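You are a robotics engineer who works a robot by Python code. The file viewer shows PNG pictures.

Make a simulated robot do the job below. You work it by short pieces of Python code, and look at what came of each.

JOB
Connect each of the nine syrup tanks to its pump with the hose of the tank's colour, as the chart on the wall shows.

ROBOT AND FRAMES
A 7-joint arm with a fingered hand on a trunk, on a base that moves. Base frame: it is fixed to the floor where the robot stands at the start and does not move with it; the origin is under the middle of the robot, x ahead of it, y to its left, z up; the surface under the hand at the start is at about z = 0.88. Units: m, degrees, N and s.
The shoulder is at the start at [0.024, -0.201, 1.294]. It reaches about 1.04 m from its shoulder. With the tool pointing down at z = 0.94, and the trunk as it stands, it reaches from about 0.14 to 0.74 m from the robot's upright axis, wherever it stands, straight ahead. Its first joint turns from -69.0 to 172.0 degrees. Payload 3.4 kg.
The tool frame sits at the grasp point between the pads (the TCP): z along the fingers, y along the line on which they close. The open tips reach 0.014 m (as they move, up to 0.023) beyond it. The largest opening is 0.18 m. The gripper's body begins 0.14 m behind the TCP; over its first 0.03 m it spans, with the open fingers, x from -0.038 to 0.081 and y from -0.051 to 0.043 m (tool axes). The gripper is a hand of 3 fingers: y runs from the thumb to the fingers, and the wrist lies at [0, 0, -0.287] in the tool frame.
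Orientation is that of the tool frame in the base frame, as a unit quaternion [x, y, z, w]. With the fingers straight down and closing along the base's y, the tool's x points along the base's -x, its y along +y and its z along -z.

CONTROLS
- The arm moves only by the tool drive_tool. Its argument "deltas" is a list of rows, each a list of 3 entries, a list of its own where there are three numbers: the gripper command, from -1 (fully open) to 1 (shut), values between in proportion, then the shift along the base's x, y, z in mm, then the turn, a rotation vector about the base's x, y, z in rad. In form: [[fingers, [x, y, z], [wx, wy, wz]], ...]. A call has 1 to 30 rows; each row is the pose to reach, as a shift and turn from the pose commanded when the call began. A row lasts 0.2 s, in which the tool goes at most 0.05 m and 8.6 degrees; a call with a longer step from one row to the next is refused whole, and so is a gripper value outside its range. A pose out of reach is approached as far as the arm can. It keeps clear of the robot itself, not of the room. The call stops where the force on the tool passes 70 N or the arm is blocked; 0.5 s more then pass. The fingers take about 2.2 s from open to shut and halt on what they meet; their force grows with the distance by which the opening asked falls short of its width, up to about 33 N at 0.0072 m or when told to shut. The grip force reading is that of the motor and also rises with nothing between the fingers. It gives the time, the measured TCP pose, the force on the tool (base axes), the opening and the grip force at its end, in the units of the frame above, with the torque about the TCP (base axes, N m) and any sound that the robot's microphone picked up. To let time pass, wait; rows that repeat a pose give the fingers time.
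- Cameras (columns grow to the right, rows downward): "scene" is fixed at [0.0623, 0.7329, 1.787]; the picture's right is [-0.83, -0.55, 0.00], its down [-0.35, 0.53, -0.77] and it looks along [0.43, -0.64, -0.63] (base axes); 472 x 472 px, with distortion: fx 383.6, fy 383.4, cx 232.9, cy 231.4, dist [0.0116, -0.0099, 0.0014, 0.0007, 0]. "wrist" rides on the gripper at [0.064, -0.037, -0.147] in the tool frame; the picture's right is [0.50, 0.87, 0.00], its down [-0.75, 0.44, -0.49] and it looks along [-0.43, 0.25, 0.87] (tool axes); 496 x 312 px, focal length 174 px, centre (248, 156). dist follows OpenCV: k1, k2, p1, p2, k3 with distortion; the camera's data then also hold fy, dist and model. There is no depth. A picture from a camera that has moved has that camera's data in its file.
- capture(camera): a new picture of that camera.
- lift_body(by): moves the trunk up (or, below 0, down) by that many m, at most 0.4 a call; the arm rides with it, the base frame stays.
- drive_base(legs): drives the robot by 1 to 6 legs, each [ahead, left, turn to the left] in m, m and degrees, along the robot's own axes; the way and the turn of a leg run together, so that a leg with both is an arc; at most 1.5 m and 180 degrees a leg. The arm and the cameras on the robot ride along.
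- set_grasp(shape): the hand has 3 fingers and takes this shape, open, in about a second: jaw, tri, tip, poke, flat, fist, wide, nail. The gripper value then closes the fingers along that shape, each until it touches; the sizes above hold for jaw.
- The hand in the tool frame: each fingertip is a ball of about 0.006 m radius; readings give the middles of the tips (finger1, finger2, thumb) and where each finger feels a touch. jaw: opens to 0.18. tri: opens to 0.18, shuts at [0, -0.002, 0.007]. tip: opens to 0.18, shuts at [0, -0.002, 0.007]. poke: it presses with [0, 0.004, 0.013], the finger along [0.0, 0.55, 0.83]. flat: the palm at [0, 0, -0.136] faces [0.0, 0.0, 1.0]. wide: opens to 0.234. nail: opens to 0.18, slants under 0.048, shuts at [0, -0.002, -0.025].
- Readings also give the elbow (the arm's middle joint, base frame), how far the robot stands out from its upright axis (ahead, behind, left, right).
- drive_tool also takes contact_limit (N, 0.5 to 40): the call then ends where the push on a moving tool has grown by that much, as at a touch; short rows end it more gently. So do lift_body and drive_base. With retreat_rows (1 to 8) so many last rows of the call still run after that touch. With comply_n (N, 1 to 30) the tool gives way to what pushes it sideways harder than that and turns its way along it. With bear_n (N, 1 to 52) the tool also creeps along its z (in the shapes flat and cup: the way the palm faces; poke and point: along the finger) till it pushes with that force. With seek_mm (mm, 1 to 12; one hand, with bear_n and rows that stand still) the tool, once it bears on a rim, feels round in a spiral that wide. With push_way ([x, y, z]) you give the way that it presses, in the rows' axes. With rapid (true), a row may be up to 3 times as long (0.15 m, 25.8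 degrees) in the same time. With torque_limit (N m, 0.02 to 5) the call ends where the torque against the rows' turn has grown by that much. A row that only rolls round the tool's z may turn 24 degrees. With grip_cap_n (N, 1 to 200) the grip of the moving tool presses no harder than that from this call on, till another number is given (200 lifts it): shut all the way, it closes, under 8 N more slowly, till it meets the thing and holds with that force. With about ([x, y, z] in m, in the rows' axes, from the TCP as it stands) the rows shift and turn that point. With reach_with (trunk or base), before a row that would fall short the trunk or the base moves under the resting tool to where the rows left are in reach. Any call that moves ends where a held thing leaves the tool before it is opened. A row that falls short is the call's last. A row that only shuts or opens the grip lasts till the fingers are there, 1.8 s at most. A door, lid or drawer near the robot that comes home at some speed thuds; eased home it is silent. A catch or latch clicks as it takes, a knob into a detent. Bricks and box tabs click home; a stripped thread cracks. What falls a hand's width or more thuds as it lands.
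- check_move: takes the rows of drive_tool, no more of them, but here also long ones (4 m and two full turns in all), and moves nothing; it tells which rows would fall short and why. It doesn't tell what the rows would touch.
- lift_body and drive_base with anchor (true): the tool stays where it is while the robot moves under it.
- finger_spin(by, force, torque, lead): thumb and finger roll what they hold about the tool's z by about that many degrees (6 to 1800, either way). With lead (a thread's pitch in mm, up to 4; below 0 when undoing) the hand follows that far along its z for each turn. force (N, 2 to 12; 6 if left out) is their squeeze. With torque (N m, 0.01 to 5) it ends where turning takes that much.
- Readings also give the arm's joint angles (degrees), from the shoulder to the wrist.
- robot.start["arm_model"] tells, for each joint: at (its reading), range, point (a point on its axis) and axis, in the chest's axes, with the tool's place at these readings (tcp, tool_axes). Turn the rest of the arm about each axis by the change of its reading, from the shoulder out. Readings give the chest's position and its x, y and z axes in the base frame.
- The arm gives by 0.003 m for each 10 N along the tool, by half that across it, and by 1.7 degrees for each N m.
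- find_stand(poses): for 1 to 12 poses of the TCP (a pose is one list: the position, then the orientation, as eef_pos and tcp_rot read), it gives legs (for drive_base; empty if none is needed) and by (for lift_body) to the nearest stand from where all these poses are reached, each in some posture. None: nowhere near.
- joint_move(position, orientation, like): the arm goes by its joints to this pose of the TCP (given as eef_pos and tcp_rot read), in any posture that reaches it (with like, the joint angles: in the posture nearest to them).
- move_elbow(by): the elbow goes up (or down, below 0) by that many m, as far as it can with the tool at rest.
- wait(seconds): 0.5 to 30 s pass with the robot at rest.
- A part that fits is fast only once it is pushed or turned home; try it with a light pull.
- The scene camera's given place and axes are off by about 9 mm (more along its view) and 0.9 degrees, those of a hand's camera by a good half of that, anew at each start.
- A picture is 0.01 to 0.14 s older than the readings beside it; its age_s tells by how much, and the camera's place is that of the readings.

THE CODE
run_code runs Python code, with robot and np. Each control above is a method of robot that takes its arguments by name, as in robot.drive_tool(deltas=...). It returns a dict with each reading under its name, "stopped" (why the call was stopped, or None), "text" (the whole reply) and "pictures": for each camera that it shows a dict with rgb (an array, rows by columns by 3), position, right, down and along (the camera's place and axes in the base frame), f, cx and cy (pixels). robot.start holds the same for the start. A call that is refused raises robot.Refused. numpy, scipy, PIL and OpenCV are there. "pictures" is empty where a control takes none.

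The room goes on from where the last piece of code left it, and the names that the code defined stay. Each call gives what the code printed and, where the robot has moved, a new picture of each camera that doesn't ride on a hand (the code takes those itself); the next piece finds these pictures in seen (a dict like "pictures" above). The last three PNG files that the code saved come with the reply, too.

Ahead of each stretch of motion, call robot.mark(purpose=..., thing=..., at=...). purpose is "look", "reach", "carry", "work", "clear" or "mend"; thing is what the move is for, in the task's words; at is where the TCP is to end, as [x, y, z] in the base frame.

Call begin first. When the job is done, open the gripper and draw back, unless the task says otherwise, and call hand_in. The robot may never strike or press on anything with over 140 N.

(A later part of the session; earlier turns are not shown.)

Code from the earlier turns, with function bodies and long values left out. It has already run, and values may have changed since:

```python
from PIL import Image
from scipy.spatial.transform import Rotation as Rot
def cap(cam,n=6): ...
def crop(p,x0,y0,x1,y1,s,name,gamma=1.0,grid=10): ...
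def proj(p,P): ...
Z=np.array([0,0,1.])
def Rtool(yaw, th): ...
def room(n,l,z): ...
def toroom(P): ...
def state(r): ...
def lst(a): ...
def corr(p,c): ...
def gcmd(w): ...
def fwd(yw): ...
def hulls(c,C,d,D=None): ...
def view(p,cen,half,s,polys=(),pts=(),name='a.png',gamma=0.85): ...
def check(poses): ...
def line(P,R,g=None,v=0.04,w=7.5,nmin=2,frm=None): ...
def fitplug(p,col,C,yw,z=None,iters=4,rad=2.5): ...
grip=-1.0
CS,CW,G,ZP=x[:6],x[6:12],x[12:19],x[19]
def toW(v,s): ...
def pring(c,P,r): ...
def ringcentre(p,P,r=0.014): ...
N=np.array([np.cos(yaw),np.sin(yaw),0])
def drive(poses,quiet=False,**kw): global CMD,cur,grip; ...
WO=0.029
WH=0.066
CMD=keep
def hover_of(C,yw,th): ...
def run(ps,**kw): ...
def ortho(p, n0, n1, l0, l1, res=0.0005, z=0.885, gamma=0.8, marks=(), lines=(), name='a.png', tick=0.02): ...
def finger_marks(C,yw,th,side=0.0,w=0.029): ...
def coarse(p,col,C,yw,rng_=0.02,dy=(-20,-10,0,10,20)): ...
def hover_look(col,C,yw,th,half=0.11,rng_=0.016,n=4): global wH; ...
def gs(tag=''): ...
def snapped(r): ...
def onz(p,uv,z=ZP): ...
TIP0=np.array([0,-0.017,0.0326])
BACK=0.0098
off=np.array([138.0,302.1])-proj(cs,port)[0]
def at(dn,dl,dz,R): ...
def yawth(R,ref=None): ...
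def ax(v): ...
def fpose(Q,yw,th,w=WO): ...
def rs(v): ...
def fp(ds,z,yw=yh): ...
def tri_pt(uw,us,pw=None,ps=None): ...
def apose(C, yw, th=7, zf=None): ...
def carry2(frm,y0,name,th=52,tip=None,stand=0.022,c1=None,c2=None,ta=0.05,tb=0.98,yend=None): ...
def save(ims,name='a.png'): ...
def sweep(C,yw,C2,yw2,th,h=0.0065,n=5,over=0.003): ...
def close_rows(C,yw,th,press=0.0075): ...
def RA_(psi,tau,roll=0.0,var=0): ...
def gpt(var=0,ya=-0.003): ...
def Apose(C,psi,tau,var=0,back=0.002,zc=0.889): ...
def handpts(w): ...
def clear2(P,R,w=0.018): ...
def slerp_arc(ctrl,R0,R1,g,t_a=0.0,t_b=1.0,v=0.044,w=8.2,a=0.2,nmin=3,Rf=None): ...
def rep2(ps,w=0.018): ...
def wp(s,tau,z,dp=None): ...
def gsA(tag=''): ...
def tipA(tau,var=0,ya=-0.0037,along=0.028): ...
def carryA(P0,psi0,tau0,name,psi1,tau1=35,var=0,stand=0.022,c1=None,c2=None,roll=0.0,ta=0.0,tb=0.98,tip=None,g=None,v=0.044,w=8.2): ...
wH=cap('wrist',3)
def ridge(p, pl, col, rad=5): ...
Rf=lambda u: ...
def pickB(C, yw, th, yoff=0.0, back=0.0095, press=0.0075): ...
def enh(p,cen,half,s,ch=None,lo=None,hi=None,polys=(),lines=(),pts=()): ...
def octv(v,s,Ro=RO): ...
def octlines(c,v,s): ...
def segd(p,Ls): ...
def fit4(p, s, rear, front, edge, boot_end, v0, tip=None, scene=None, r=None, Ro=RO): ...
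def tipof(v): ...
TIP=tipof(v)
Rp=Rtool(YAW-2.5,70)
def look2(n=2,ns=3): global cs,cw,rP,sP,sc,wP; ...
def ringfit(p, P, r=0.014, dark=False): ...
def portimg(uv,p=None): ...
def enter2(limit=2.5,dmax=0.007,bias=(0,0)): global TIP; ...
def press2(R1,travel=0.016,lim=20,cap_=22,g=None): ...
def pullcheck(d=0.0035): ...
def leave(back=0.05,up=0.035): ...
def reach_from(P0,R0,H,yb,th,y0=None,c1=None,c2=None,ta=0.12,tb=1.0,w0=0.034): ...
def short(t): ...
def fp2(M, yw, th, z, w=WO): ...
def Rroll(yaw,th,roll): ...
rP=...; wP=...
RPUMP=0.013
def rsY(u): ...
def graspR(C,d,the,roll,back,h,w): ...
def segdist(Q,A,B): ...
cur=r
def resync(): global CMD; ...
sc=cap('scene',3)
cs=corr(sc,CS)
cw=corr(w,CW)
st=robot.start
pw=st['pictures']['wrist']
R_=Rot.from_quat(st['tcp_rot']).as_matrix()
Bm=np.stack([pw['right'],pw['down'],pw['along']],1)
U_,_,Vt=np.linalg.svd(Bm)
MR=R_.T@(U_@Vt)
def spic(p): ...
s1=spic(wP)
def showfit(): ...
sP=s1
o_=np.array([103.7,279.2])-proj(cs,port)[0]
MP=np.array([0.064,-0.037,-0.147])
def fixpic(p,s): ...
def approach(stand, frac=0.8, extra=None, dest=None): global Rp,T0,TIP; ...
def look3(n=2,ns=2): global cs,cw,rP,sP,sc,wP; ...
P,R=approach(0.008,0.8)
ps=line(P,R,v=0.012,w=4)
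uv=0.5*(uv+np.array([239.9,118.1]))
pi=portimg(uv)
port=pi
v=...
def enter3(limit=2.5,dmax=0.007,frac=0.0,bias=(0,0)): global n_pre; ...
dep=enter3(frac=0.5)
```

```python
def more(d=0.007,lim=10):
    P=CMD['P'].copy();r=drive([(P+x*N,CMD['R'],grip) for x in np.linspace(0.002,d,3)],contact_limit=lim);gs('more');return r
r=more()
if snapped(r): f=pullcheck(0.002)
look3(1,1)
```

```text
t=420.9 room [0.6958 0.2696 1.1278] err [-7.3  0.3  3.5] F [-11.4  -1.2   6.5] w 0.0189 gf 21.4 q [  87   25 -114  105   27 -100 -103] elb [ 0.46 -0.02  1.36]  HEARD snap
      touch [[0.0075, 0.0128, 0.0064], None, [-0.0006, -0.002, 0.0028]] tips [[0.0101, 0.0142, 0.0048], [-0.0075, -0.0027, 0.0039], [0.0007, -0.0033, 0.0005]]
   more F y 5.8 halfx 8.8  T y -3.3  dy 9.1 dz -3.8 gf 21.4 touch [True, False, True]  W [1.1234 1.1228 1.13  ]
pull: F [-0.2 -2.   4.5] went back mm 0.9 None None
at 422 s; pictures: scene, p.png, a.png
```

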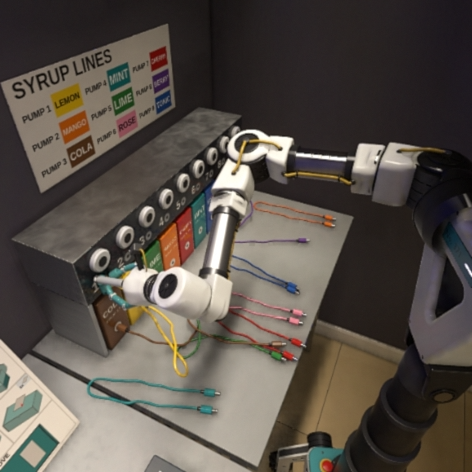

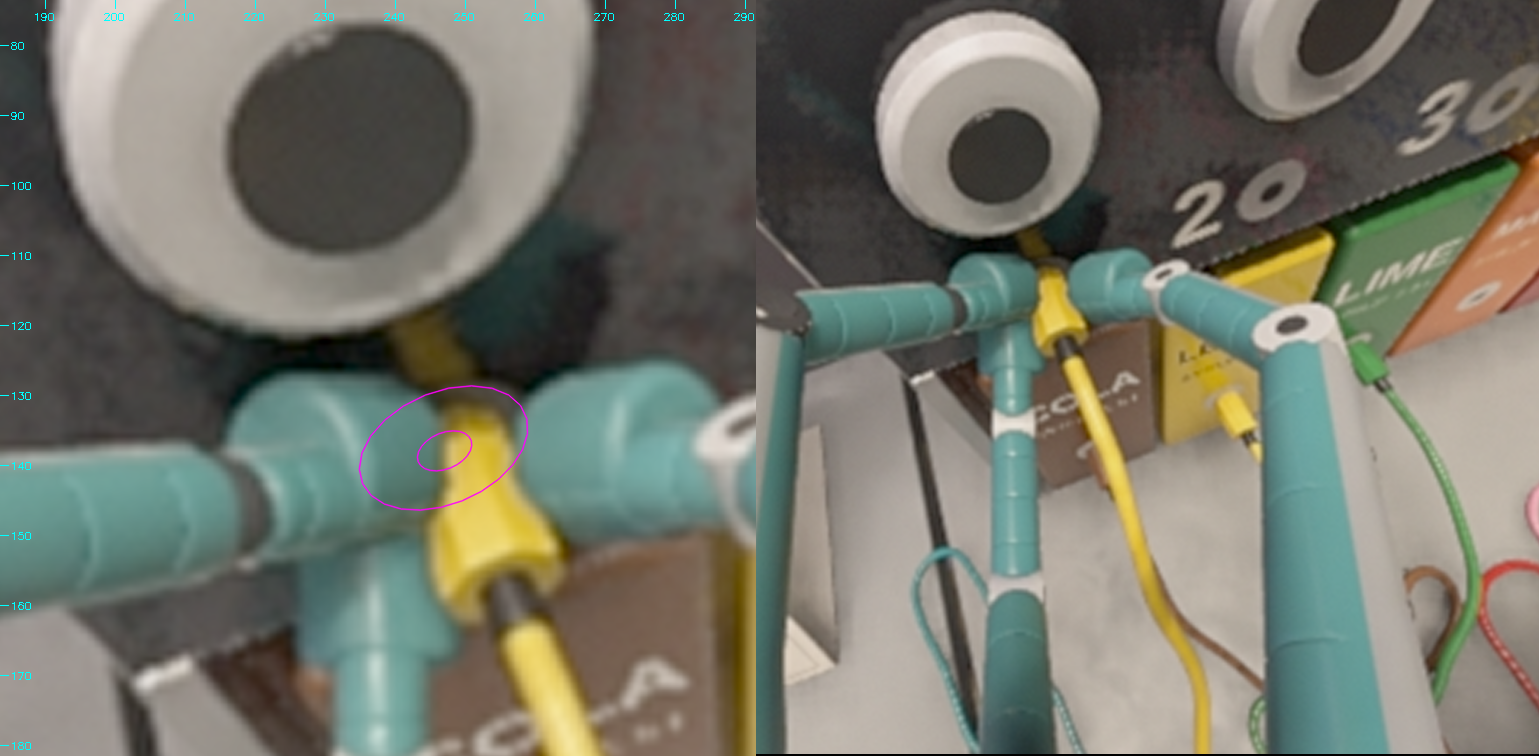

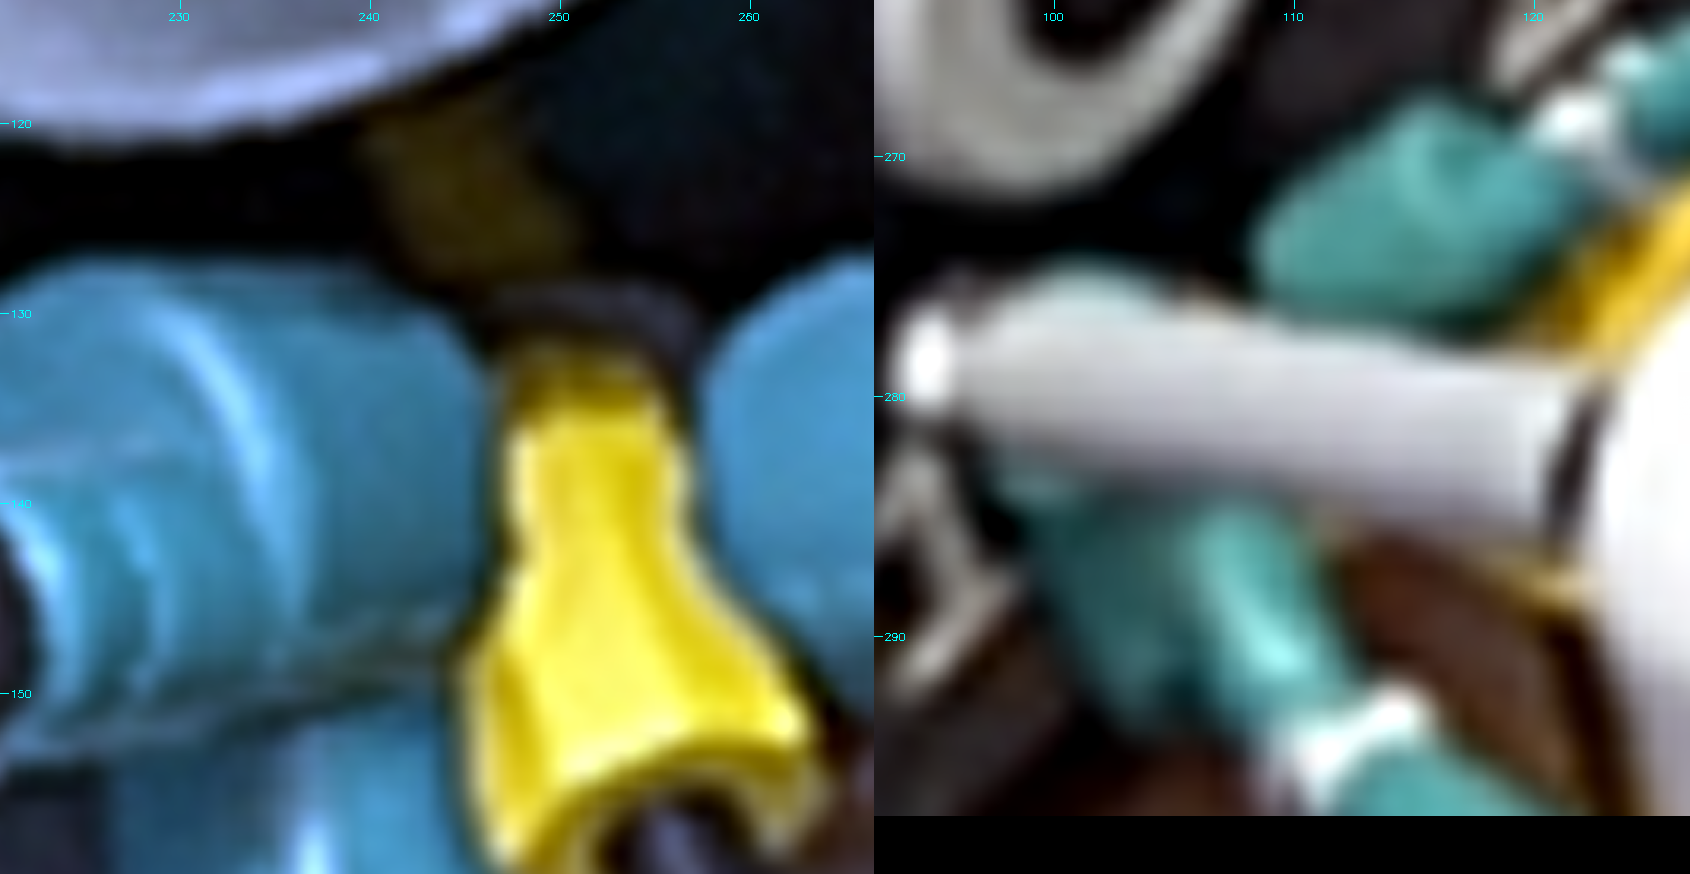

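```python
s=state(cur);R=CMD['R'];P0=s['P'].copy();g=gcmd(0.036);E=P0-0.06*R[:,2]-0.012*R[:,1]
robot.mark(purpose='clear',thing='yellow hose plug in pump 1',at=lst(E))
r=drive([(P0,R,grip),(P0,R,g),(P0-0.008*R[:,2]-0.002*R[:,1],R,g),(P0-0.03*R[:,2]-0.007*R[:,1],R,g),(E,R,g)])
PUMPS=[1]
w=cap('wrist',2);sc=cap('scene',4);cs=corr(sc,CS);cw=corr(w,CW)
save([view(w,proj(cw,port-0.012*N)[0],26,14,hulls(cw,port-0.0124*N,N)+[pring(cw,port,RPUMP)],name=None,gamma=0.6),view(w,proj(cw,port-0.012*N)[0],26,14,name=None,gamma=0.6)],'a.png')
crop(sc,95,230,325,420,5.5,'b.png',0.8,grid=20);
```

```text
t=424.7 room [0.6472 0.2859 1.1591] err [-1.7 -1.3 -1.1] F [ 0.   0.  -0.2] w 0.0357 gf 0.1 q [  88   23 -111  112   30 -109 -101] elb [ 0.46 -0.01  1.37]
at 425 s; pictures: scene, a.png, b.png
```

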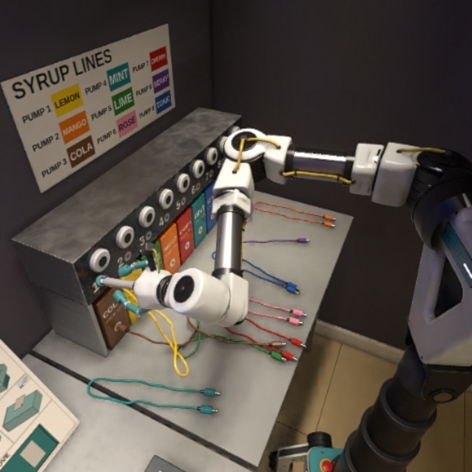

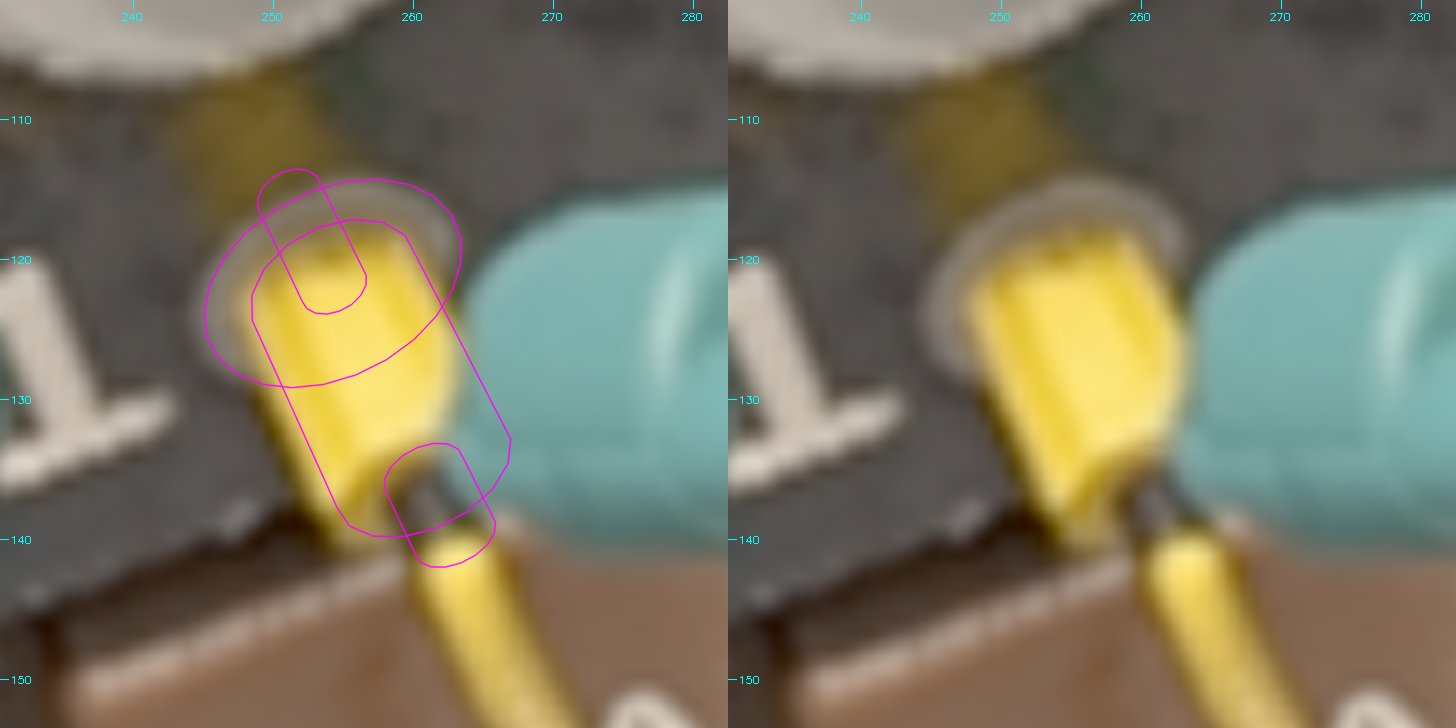

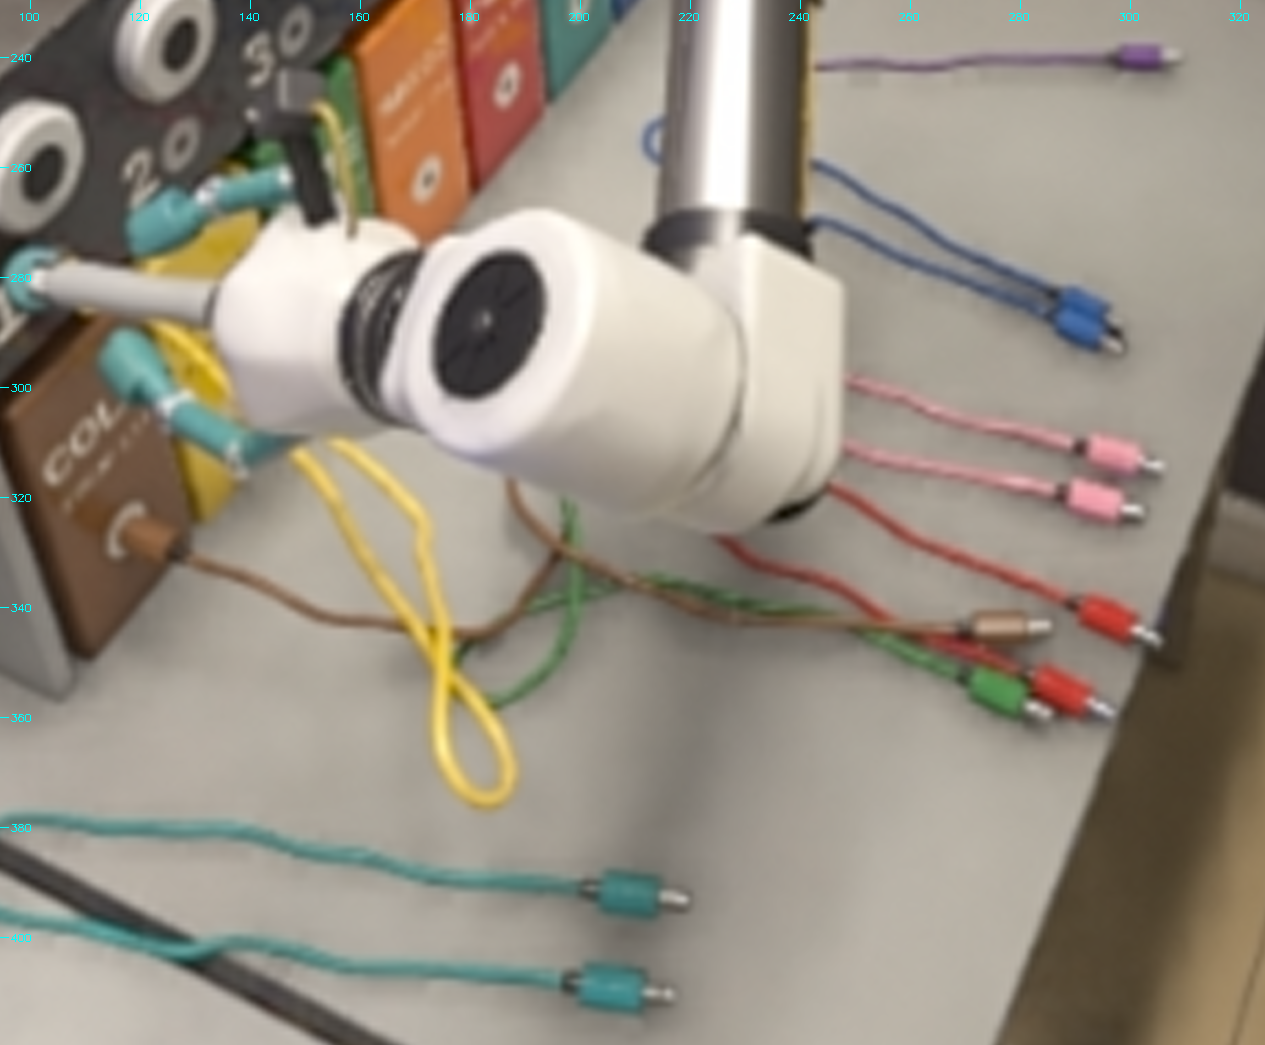

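```python
def sceneplug(tip,boot,z=0.889):
    T=onz(sc,np.array(tip)-off,z);B_=onz(sc,np.array(boot)-off,z);d=T-B_;y=np.degrees(np.arctan2(d[1],d[0]))%360;C=(T*16.4+B_*24.5)/40.9;C[2]=ZP;print(toroom(C),y);return C,y
Cc,yc=sceneplug((285.3,343.3),(270,343.8))
def transit(H,yb,th,y0=None,c1=None,c2=None,thm=25,w1=None,ta=0.03,tb=1.0):
    P0,R0=CMD['P'].copy(),CMD['R'];y,t0=yawth(R0,370 if y0 is None else y0);w0=(1-grip)*0.09;w1=WH if w1 is None else w1
    c1=room(-0.07,0,0.05) if c1 is None else c1;c2=room(0,0,0.10) if c2 is None else c2
    dR=Rot.from_matrix(R0@Rtool(y,t0).T).as_rotvec()
    Rf=lambda u:Rot.from_rotvec(dR*max(0,1-2*u)).as_matrix()@Rtool(y+(yb-y)*u,(1-u)**2*t0+2*u*(1-u)*(2*thm-(t0+th)/2)+u*u*th)
    return slerp_arc([P0,P0+c1,H+c2,H],R0,Rf(1),lambda t:gcmd(w0+(w1-w0)*np.clip((t-0.15)/0.4,0,1)),ta,tb,v=0.046,w=8.4,a=0.15,Rf=Rf)
H2,R2=hover_of(Cc,yc,47)
ps=transit(H2+0.005*Z,yc,47,c1=room(-0.10,-0.10,0.03),c2=room(0.0,-0.06,0.12),thm=30);rep2(ps,0.05)
for P_,R_,g_ in ps[::3]+ps[-1:]: print(toroom(P_).round(3),np.round(yawth(R_,300)),'wrist',toroom(P_-0.287*R_[:,2]).round(3))
```

```text
[0.3153 0.101  0.8881] 216.49873651320377
rows 30 clear face/head/table/wall [0.033 0.017 0.041 0.712] | every row is in reach
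[0.648 0.286 1.161] [382.  62.] wrist [0.4   0.341 1.296]
[0.626 0.266 1.164] [374.  62.] wrist [0.387 0.348 1.299]
[0.583 0.229 1.162] [352.  58.] wrist [0.384 0.37  1.313]
[0.535 0.192 1.149] [333.  50.] wrist [0.39  0.357 1.335]
[0.486 0.159 1.127] [315.  39.] wrist [0.395 0.315 1.351]
[0.439 0.13  1.098] [295.  30.] wrist [0.398 0.266 1.348]
[0.397 0.109 1.064] [275.  30.] wrist [0.405 0.252 1.312]
[0.363 0.097 1.025] [255.  33.] wrist [0.426 0.241 1.266]
[0.341 0.098 0.984] [235.  39.] wrist [0.466 0.228 1.207]
[0.334 0.108 0.951] [219.  46.] wrist [0.51  0.213 1.152]
[0.334 0.111 0.945] [216.  47.] wrist [0.52  0.209 1.14 ]
at 425 s; pictures: scene
```

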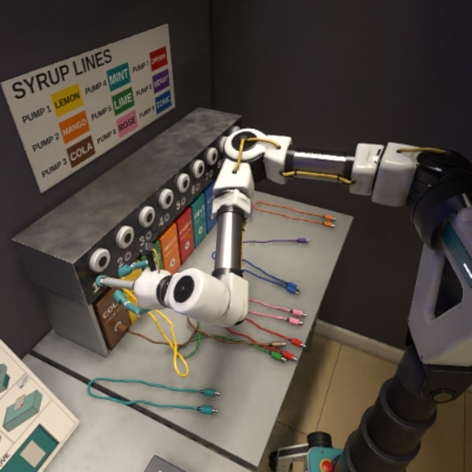

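```python
robot.mark(purpose='reach',thing="brown hose's free plug",at=lst(ps[-1][0]))
r=run(ps)
sc=cap('scene',4);cs=corr(sc,CS)
a=hover_look('c',Cc,yc,47,half=0.09)
cw=corr(wH,CW)
save([enh(wH,proj(cw,Cc)[0],30,13),view(sc,(277,346),20,19,name=None,gamma=0.8)],'b.png')
```

```text
t=431.0 room [0.3331 0.1106 0.9448] err [-0.8 -0.2  0. ] F [ 0.5  0.3 -0.4] w 0.0645 gf 0.1 q [  91   31 -124  103  125  -82   51] elb [ 0.46 -0.07  1.38]  
(array([0.2971, 0.1468, 0.8881]), np.float64(216.04728855713128), 36) [0.3159 0.0999 0.8881]
at 431 s; pictures: scene, a.png, b.png
```

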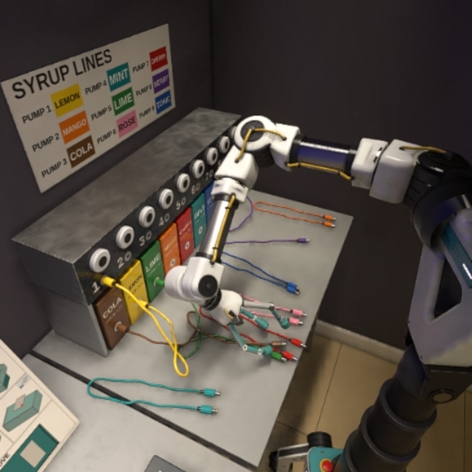

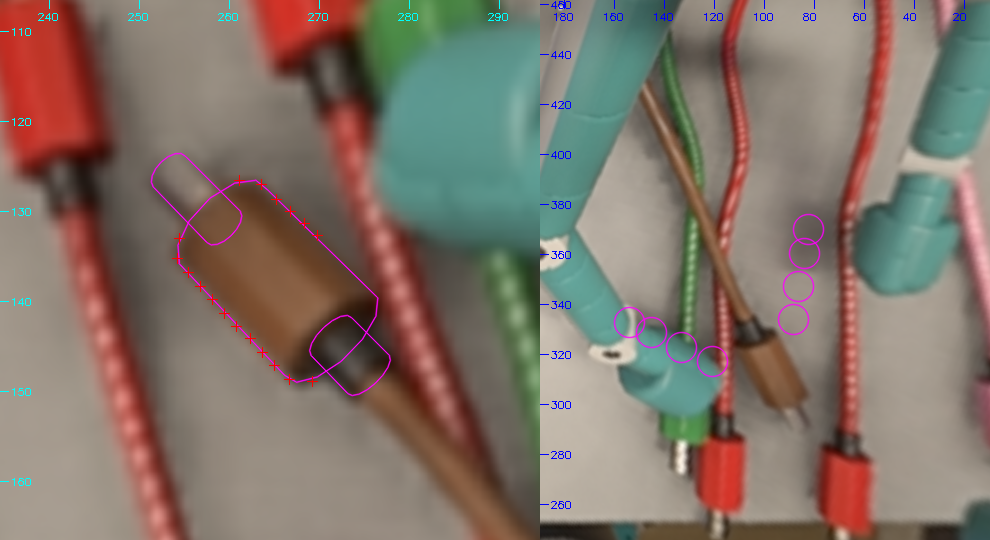

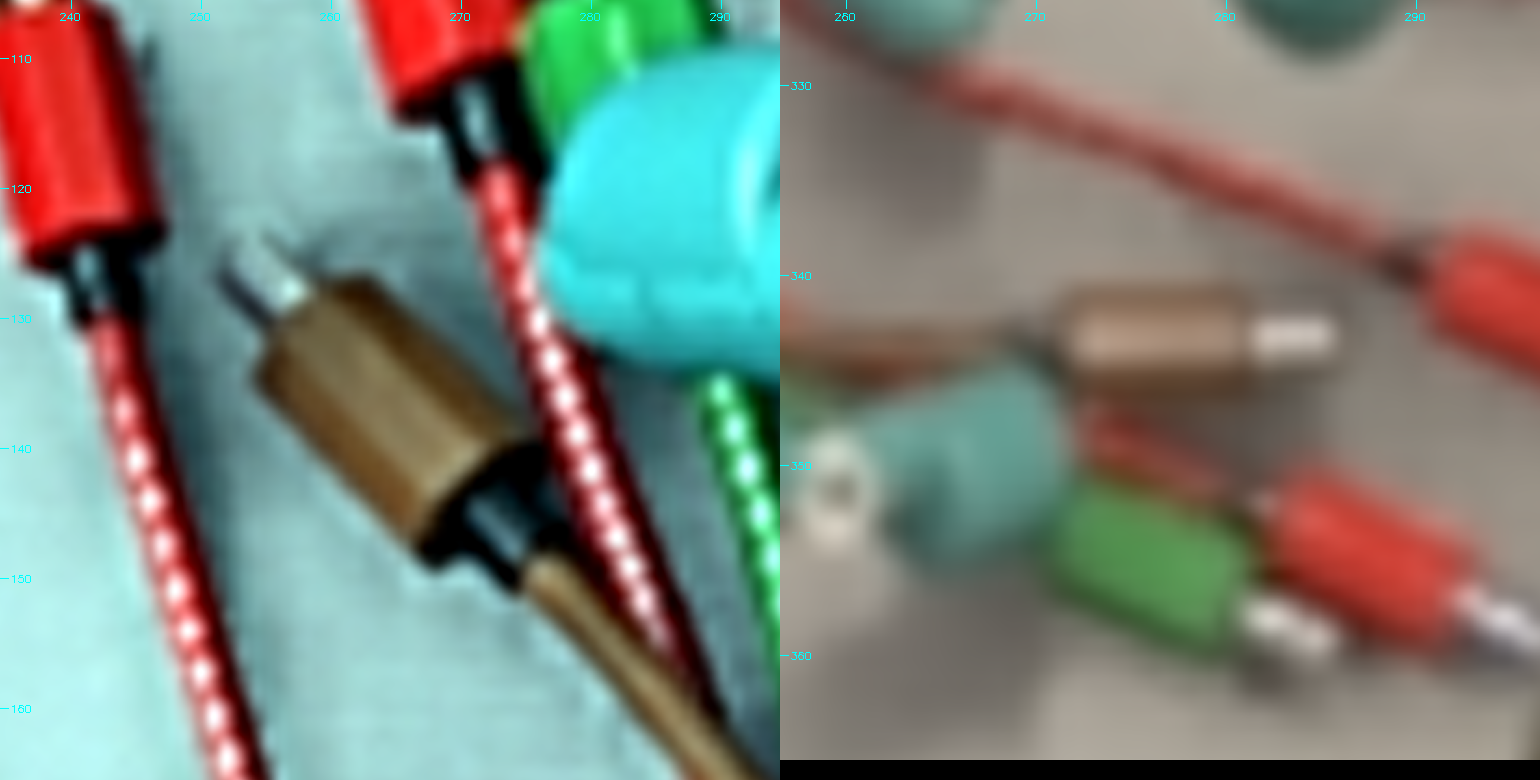

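```python
wH=cap('wrist',4);sc=cap('scene',4);cs=corr(sc,CS);cw=corr(wH,CW)
Image.fromarray(np.clip(sc['rgb'],0,255).astype(np.uint8)).resize((1180,1180),Image.BICUBIC).save('s.png')
Image.fromarray(np.clip(wH['rgb'],0,255).astype(np.uint8)).resize((1240,780),Image.BICUBIC).save('w.png')
```

```text
at 431 s; pictures: s.png, w.png
```

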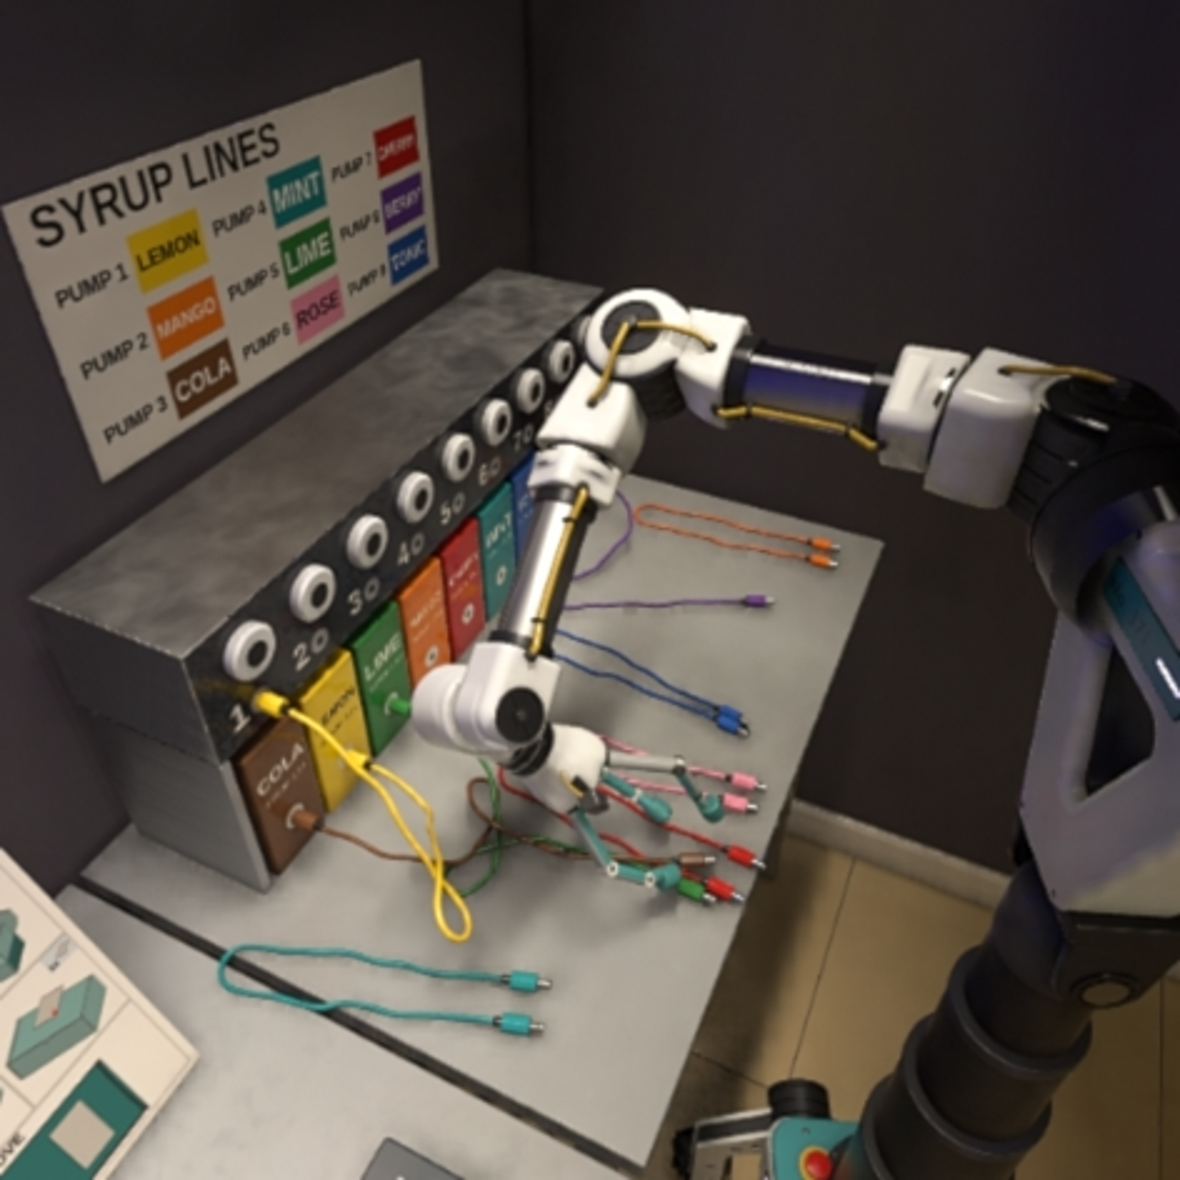

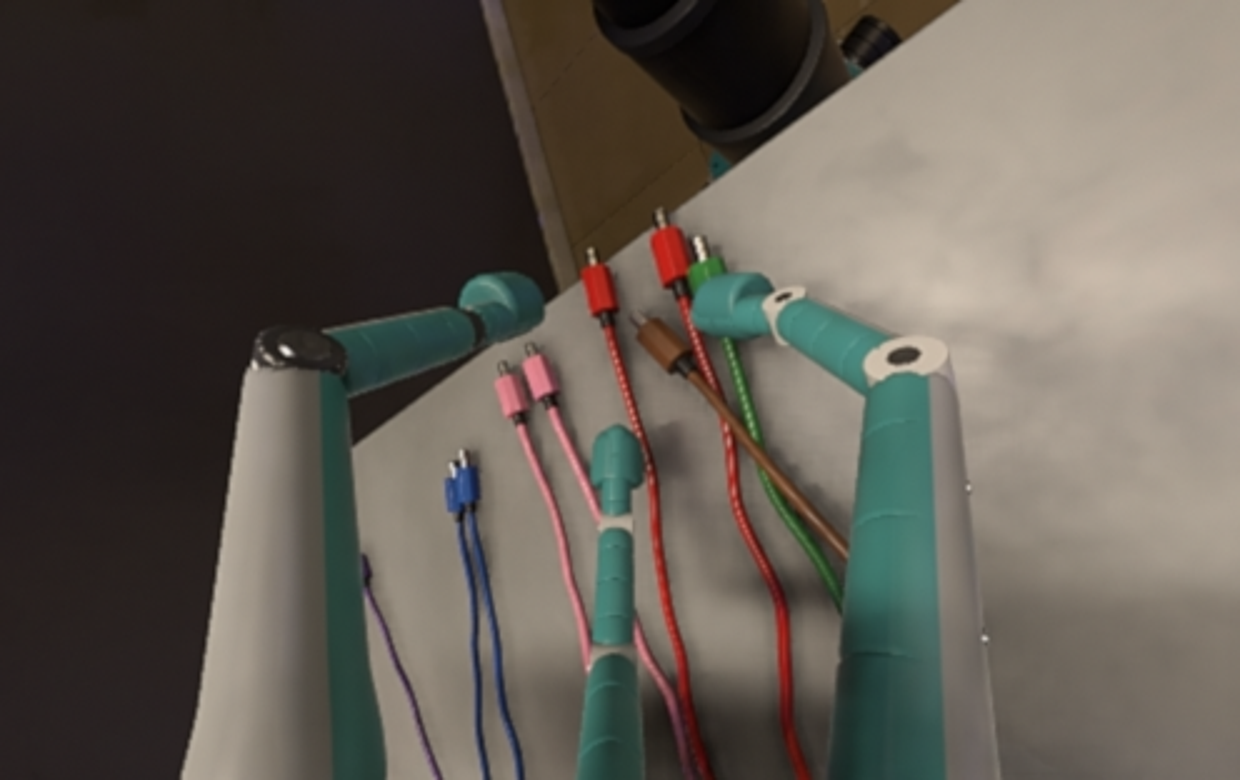

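```python
print(a[:3],toroom(a[0]),TIP0,WO,WH,BACK)
Cc,yc=a[0],a[1]
o=ortho(wH,0.24,0.42,0.02,0.20,res=0.0002,marks=finger_marks(Cc,yc,47),name='a.png')
o=ortho(sc,0.24,0.72,-0.12,0.36,res=0.0005,name='b.png')
```

```text
(array([0.2971, 0.1468, 0.8881]), np.float64(216.04728855713128), 36) [0.3159 0.0999 0.8881] [ 0.     -0.017   0.0326] 0.029 0.066 0.0098
at 431 s; pictures: a.png, b.png
```

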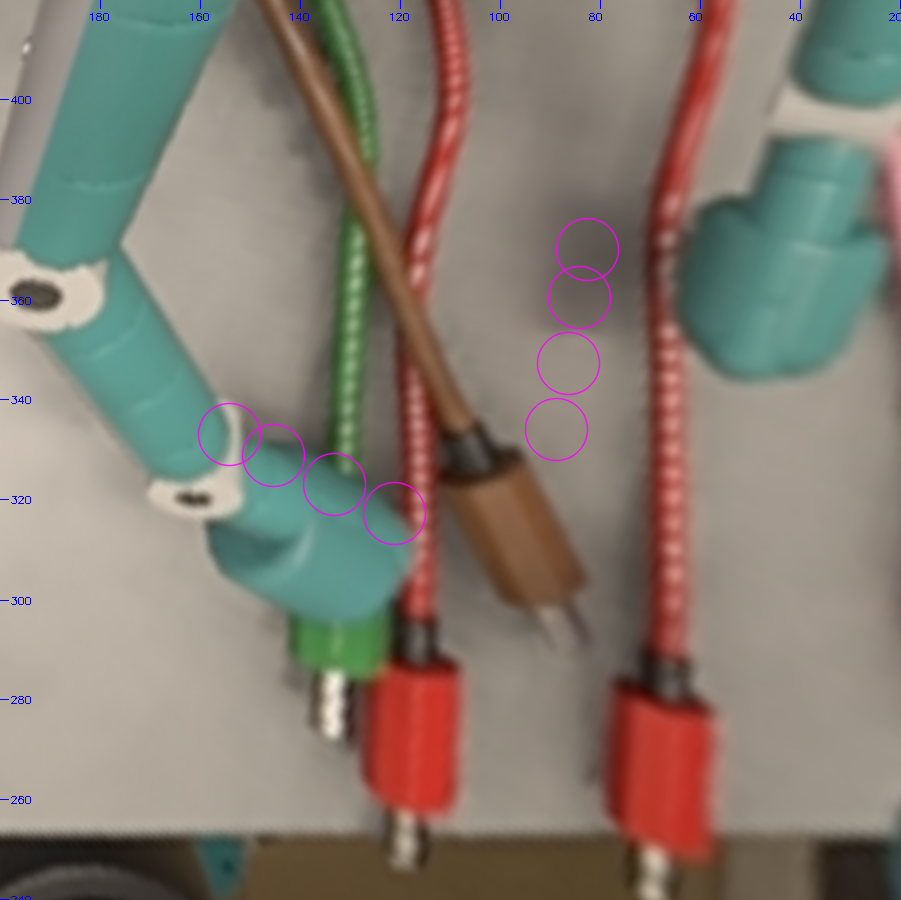

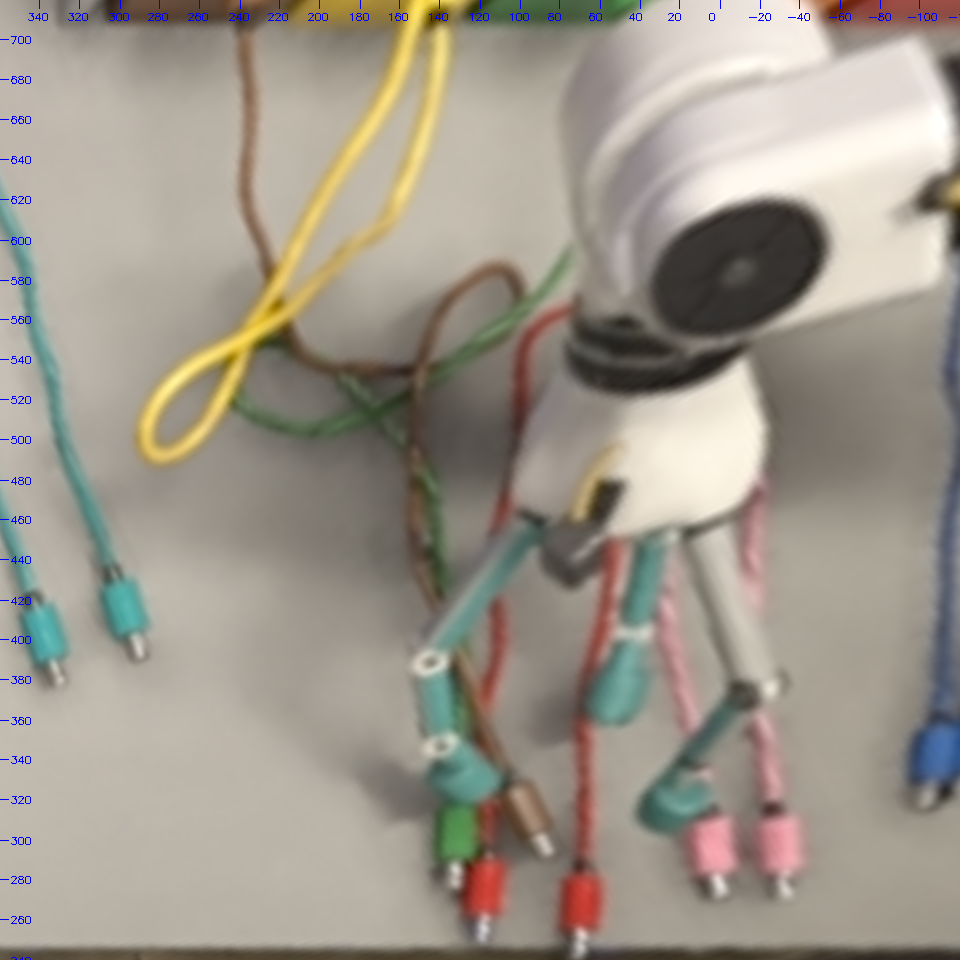

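```python
ya=yc-90
PA,RA=apose(Cc,ya,7,zf=0.8865)
WA=0.027
def tips_at(P,R,w):
    rt=0.0065+w/2;return np.array([[.866*rt,rt/2,.007],[-.866*rt,rt/2,.007],[0,-rt,.007]])@R.T+P
print(toroom(tips_at(PA,RA,WA)).round(4), (tips_at(PA,RA,WA)-Cc)@fwd(ya))
HA=PA+0.035*Z
def yarc(P0,c1,c2,P1,y0,y1,t0,t1,w0,w1,ta=0.0,tb=1.0):
    return slerp_arc([P0,P0+c1,P1+c2,P1],Rtool(y0,t0),Rtool(y1,t1),lambda t:gcmd(w0+(w1-w0)*np.clip((t-0.1)/0.6,0,1)),ta,tb,v=0.046,w=8.4,a=0.15,Rf=lambda u:Rtool(y0+(y1-y0)*u,t0+(t1-t0)*u))
y0,t0=yawth(CMD['R'],216)
ps=yarc(CMD['P'],0.005*Z,0.015*Z,HA,y0,ya,t0,7,0.066,0.04)
rep2(ps,0.05)
print(check(ps)[:900])
C2=room(0.325,0.208,ZP)
P2,R2=apose(C2,112,7,zf=0.8865)
print(short(check(ps+[(P2,R2,grip)])))
# other side
PB_,RB_=apose(Cc,yc+90,7,zf=0.8865)
ps2=yarc(CMD['P'],0.005*Z,0.015*Z,PB_+0.035*Z,y0,yc+90,t0,7,0.066,0.04);rep2(ps2,0.05)
print(cur['joint angles'],[j['range'] for j in robot.start['arm_model']['joints']] if 'joints' in robot.start['arm_model'] else robot.start['arm_model'])
```

```text
[[0.3377 0.0955 0.8866]
 [0.3069 0.0796 0.8866]
 [0.3086 0.114  0.8903]] [-0.0139 -0.0139  0.0159]
rows 14 clear face/head/table/wall [0.132 0.112 0.034 0.643] | would fall short: row 12, 13, 14 (row 12: joint 4, 6 at its end (1 is at the shoulder); short by 0.002 m and 5.0 degrees; another posture of the arm reaches the last pose; with reach_with the robot looks for a place from which the rows are in reach)
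would fall short: row 12, 13, 14 (row 12: joint 4, 6 at its end (1 is at the shoulder); short by 0.002 m and 5.0 degrees; another posture of the arm reaches the last pose; with reach_with the robot looks for a place from which the rows are in reach)
fingertips at the last pose, as now bent (base frame): [[0.338, 0.148, 0.92], [0.284, 0.108, 0.919], [0.276, 0.175, 0.927]]
would fall short: row 12, 13, 14 (row 12: joint 4, 6 at its end (1 is at the shoulder); short by 0.002 m and 5.0 degrees; another posture of the arm reaches the last pose; with reach_with the robot looks for a place from which the
rows 14 clear face/head/table/wall [0.138 0.12  0.034 0.688] | would fall short: row 13, 14 (row 13: joint 4, 6 at its end (1 is at the shoulder); short by 0.003 m and 6.0 degrees; another posture of the arm reaches the last pose; with reach_with the robot looks for a place from which the rows are in reach)
[90.8, 30.9, -124.4, 102.9, 125.2, -81.9, 51.3] {'at': [0.52, 121.32, 19.5, 101.89, -55.2, 99.66, 110.49], 'range': [[-66.0, 170.0], [-23.0, 147.0], [-147.0, 147.0], [2.0, 144.0], [-164.0, 164.0], [-115.0, 115.0], [-172.0, 172.0]], 'point': [[0.018, -0.1189, 0.0012], [0.018, -0.1938, 0.0016], [0.0174, -0.2921, 0.0622], [0.0461, -0.5158, 0.2129], [0.1568, -0.502, 0.2517], [0.3559, -0.3561, 0.2941], [0.3568, -0.3566, 0.2391]], 'axis': [[-0.0001, -1.0, 0.0055], [-0.9999, 0.0, -0.0105], [-0.0055, -0.8514, 0.5245], [-0.3422, 0.4944, 0.799], [0.9206, 0.3467, 0.1796], [-0.3499, 0.9367, -0.0152], [0.0166, -0.01, -0.9998]], 'slides': [False, False, False, False, False, False, False], 'tcp': [0.3607, -0.359, 0.007], 'tool_axes': [[-0.9999, -0.0001, -0.0166], [0.0001, 1.0, -0.01], [0.0166, -0.01, -0.9998]]}
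at 431 s; pictures: scene
```

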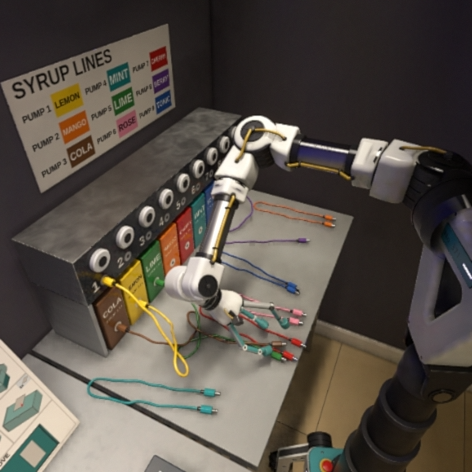

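```python
for hh in (0.0,0.015,0.025):
  for yy,tt in ((ya,7),(ya+12,7),(ya+12,12),(ya,12)):
    P_,R_=apose(Cc,yy,tt,zf=0.8865)
    ps=yarc(CMD['P'],0.005*Z,0.015*Z,P_+hh*Z,y0,yy,t0,tt,0.066,0.04)
    print(hh,round(yy),tt,short(check(ps))[:130])
print(robot.find_stand(poses=[list(HA)+list(Rot.from_matrix(RA).as_quat()),list(P2+0.03*Z)+list(Rot.from_matrix(R2).as_quat())])['text'])
print(toroom(state(cur)['cp']),cur.keys())
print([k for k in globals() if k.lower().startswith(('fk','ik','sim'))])
```

```text
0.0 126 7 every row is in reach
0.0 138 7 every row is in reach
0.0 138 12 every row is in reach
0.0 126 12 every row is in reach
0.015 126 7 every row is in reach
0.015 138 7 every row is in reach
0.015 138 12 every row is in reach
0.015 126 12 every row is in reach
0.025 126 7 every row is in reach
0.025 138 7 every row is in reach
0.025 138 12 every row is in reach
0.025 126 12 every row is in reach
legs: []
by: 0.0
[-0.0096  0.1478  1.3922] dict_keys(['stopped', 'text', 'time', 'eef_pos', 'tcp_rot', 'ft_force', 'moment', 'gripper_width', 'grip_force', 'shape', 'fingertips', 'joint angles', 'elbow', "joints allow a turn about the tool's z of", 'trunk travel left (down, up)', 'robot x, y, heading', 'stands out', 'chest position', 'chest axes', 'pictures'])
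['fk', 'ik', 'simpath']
at 431 s; pictures: scene
```

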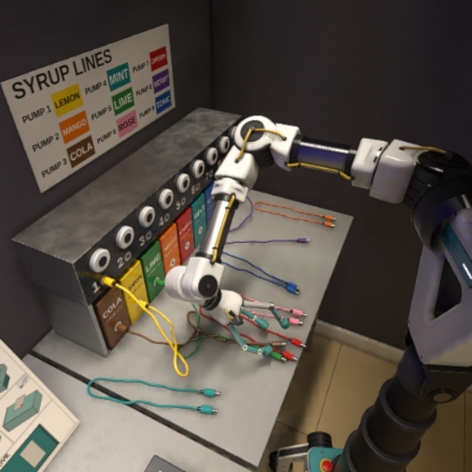

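```python
PA,RA=apose(Cc,ya,7,zf=0.8865);HA=PA+0.022*Z-0.002*fwd(ya)
ps=yarc(CMD['P'],0.005*Z,0.012*Z,HA,y0,ya,t0,7,0.066,0.034)
Hb,Rb=hover_of(C2,200,47)
seq=ps+[(PA,RA,grip),(PA+0.02*Z,RA,grip),(P2+0.02*Z,R2,grip),(P2,R2,grip),(P2+0.02*Z,R2,grip),(0.5*(P2+Hb)+0.02*Z,Rtool(156,27),grip),(Hb,Rb,grip)]
t=check(seq);print(short(t))
print(min(tips_at(P,R,(1-g)*0.09)[:,2].min() for P,R,g in ps))
if 'every row' in t:
    robot.mark(purpose='reach',thing='brown (cola) hose plug',at=lst(PA))
    r=run(ps);print(cur['joint angles'],cur['elbow'])
    wH=cap('wrist',3);a=fitplug(wH,'c',*coarse(wH,'c',Cc,yc,0.008));print(a[:3],toroom(a[0]))
    o=ortho(wH,0.25,0.39,0.03,0.17,res=0.0002,marks=[(q,0.006) for q in tips_at(PA,RA,WA)],name=None);save([a[3],o])
```

```text
every row is in reach
0.9084085979924461
t=436.6 room [0.3177 0.0934 0.9183] err [-1.4 -0.4  1.5] F [ 0.7 -0.   0.3] w 0.0326 gf 0.0 q [  -6   32  -26  144   35 -115  134] elb [ 0.14 -0.21  1.06]  
[-6.3, 31.8, -25.5, 144.0, 35.0, -114.7, 133.8] [0.1659, -0.1865, 1.0579]
(array([0.2957, 0.1475, 0.8881]), np.float64(215.3485442121456), 26) [0.3147 0.1008 0.8881]
at 437 s; pictures: scene, a.png
```

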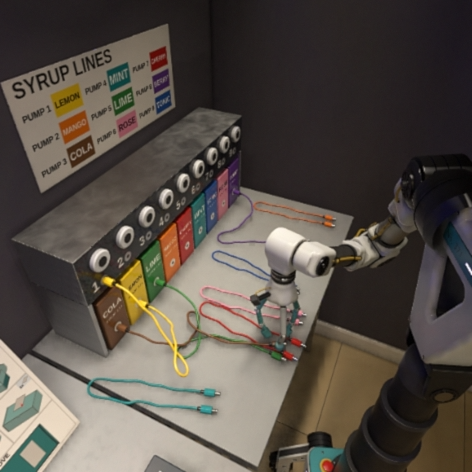

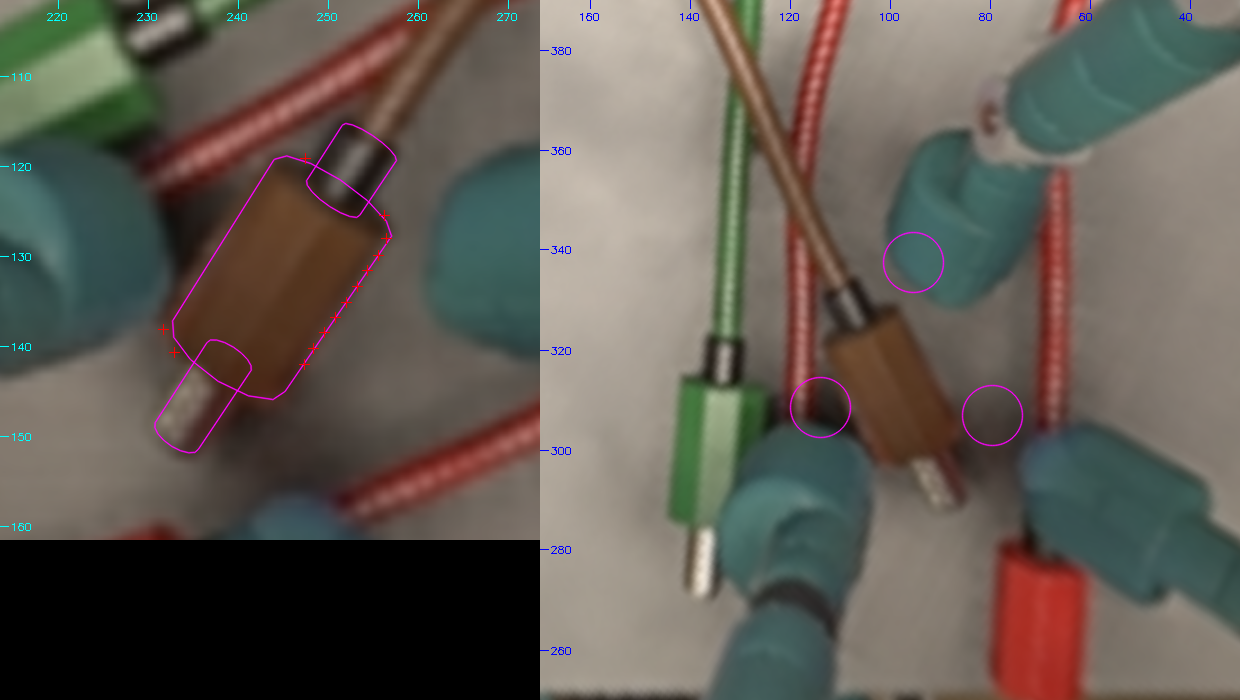

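```python
Cc=0.75*a[0]+0.25*Cc;yc=215.5;ya=yc-90
PA,RA=apose(Cc,ya,7,zf=0.8865);u=fwd(ya);g=gcmd(WA)
H=CMD['P']
p1=PA-0.0012*u+0.005*Z;p2=PA-0.0045*u
ps=[(H+(p1-H)*t,RA,g) for t in (0.25,0.65,1.0)]+[(p1+(p2-p1)*t,RA,g) for t in (0.5,1.0)]
gg=gcmd(0.0115);ps+=[(p2+0.0005*u,RA,gcmd(0.021)),(p2+0.001*u,RA,gg),(p2+0.001*u,RA,gg),(p2+0.001*u,RA,gg)]
print(short(check(ps)))
r=drive(ps,grip_cap_n=7.5);gsA('closed')
wH=cap('wrist',2);save([enh(wH,(248,138),36,12)])
```

```text
every row is in reach
t=439.5 room [0.3178 0.0935 0.8959] err [-0.9  0.4  1.1] F [0.4 1.1 1.5] w 0.0149 gf 7.4 q [  -5   38  -31  142   36 -107  138] elb [ 0.15 -0.24  1.08]  
      touch [[0.0047, 0.0028, 0.0055], [-0.0031, 0.003, 0.0055], [-0.0002, -0.0128, 0.0074]] tips [[0.0056, 0.0077, 0.0048], [-0.0041, 0.0037, 0.0054], [0.0, -0.0131, 0.0071]]
    closed tips [[5.6, 7.7, 4.8], [-4.1, 3.7, 5.4], [0.0, -13.1, 7.1]] gf 7.4 touch [True, True, True] Wz [10.2 10.1 10.4]
at 440 s; pictures: scene, a.png
```

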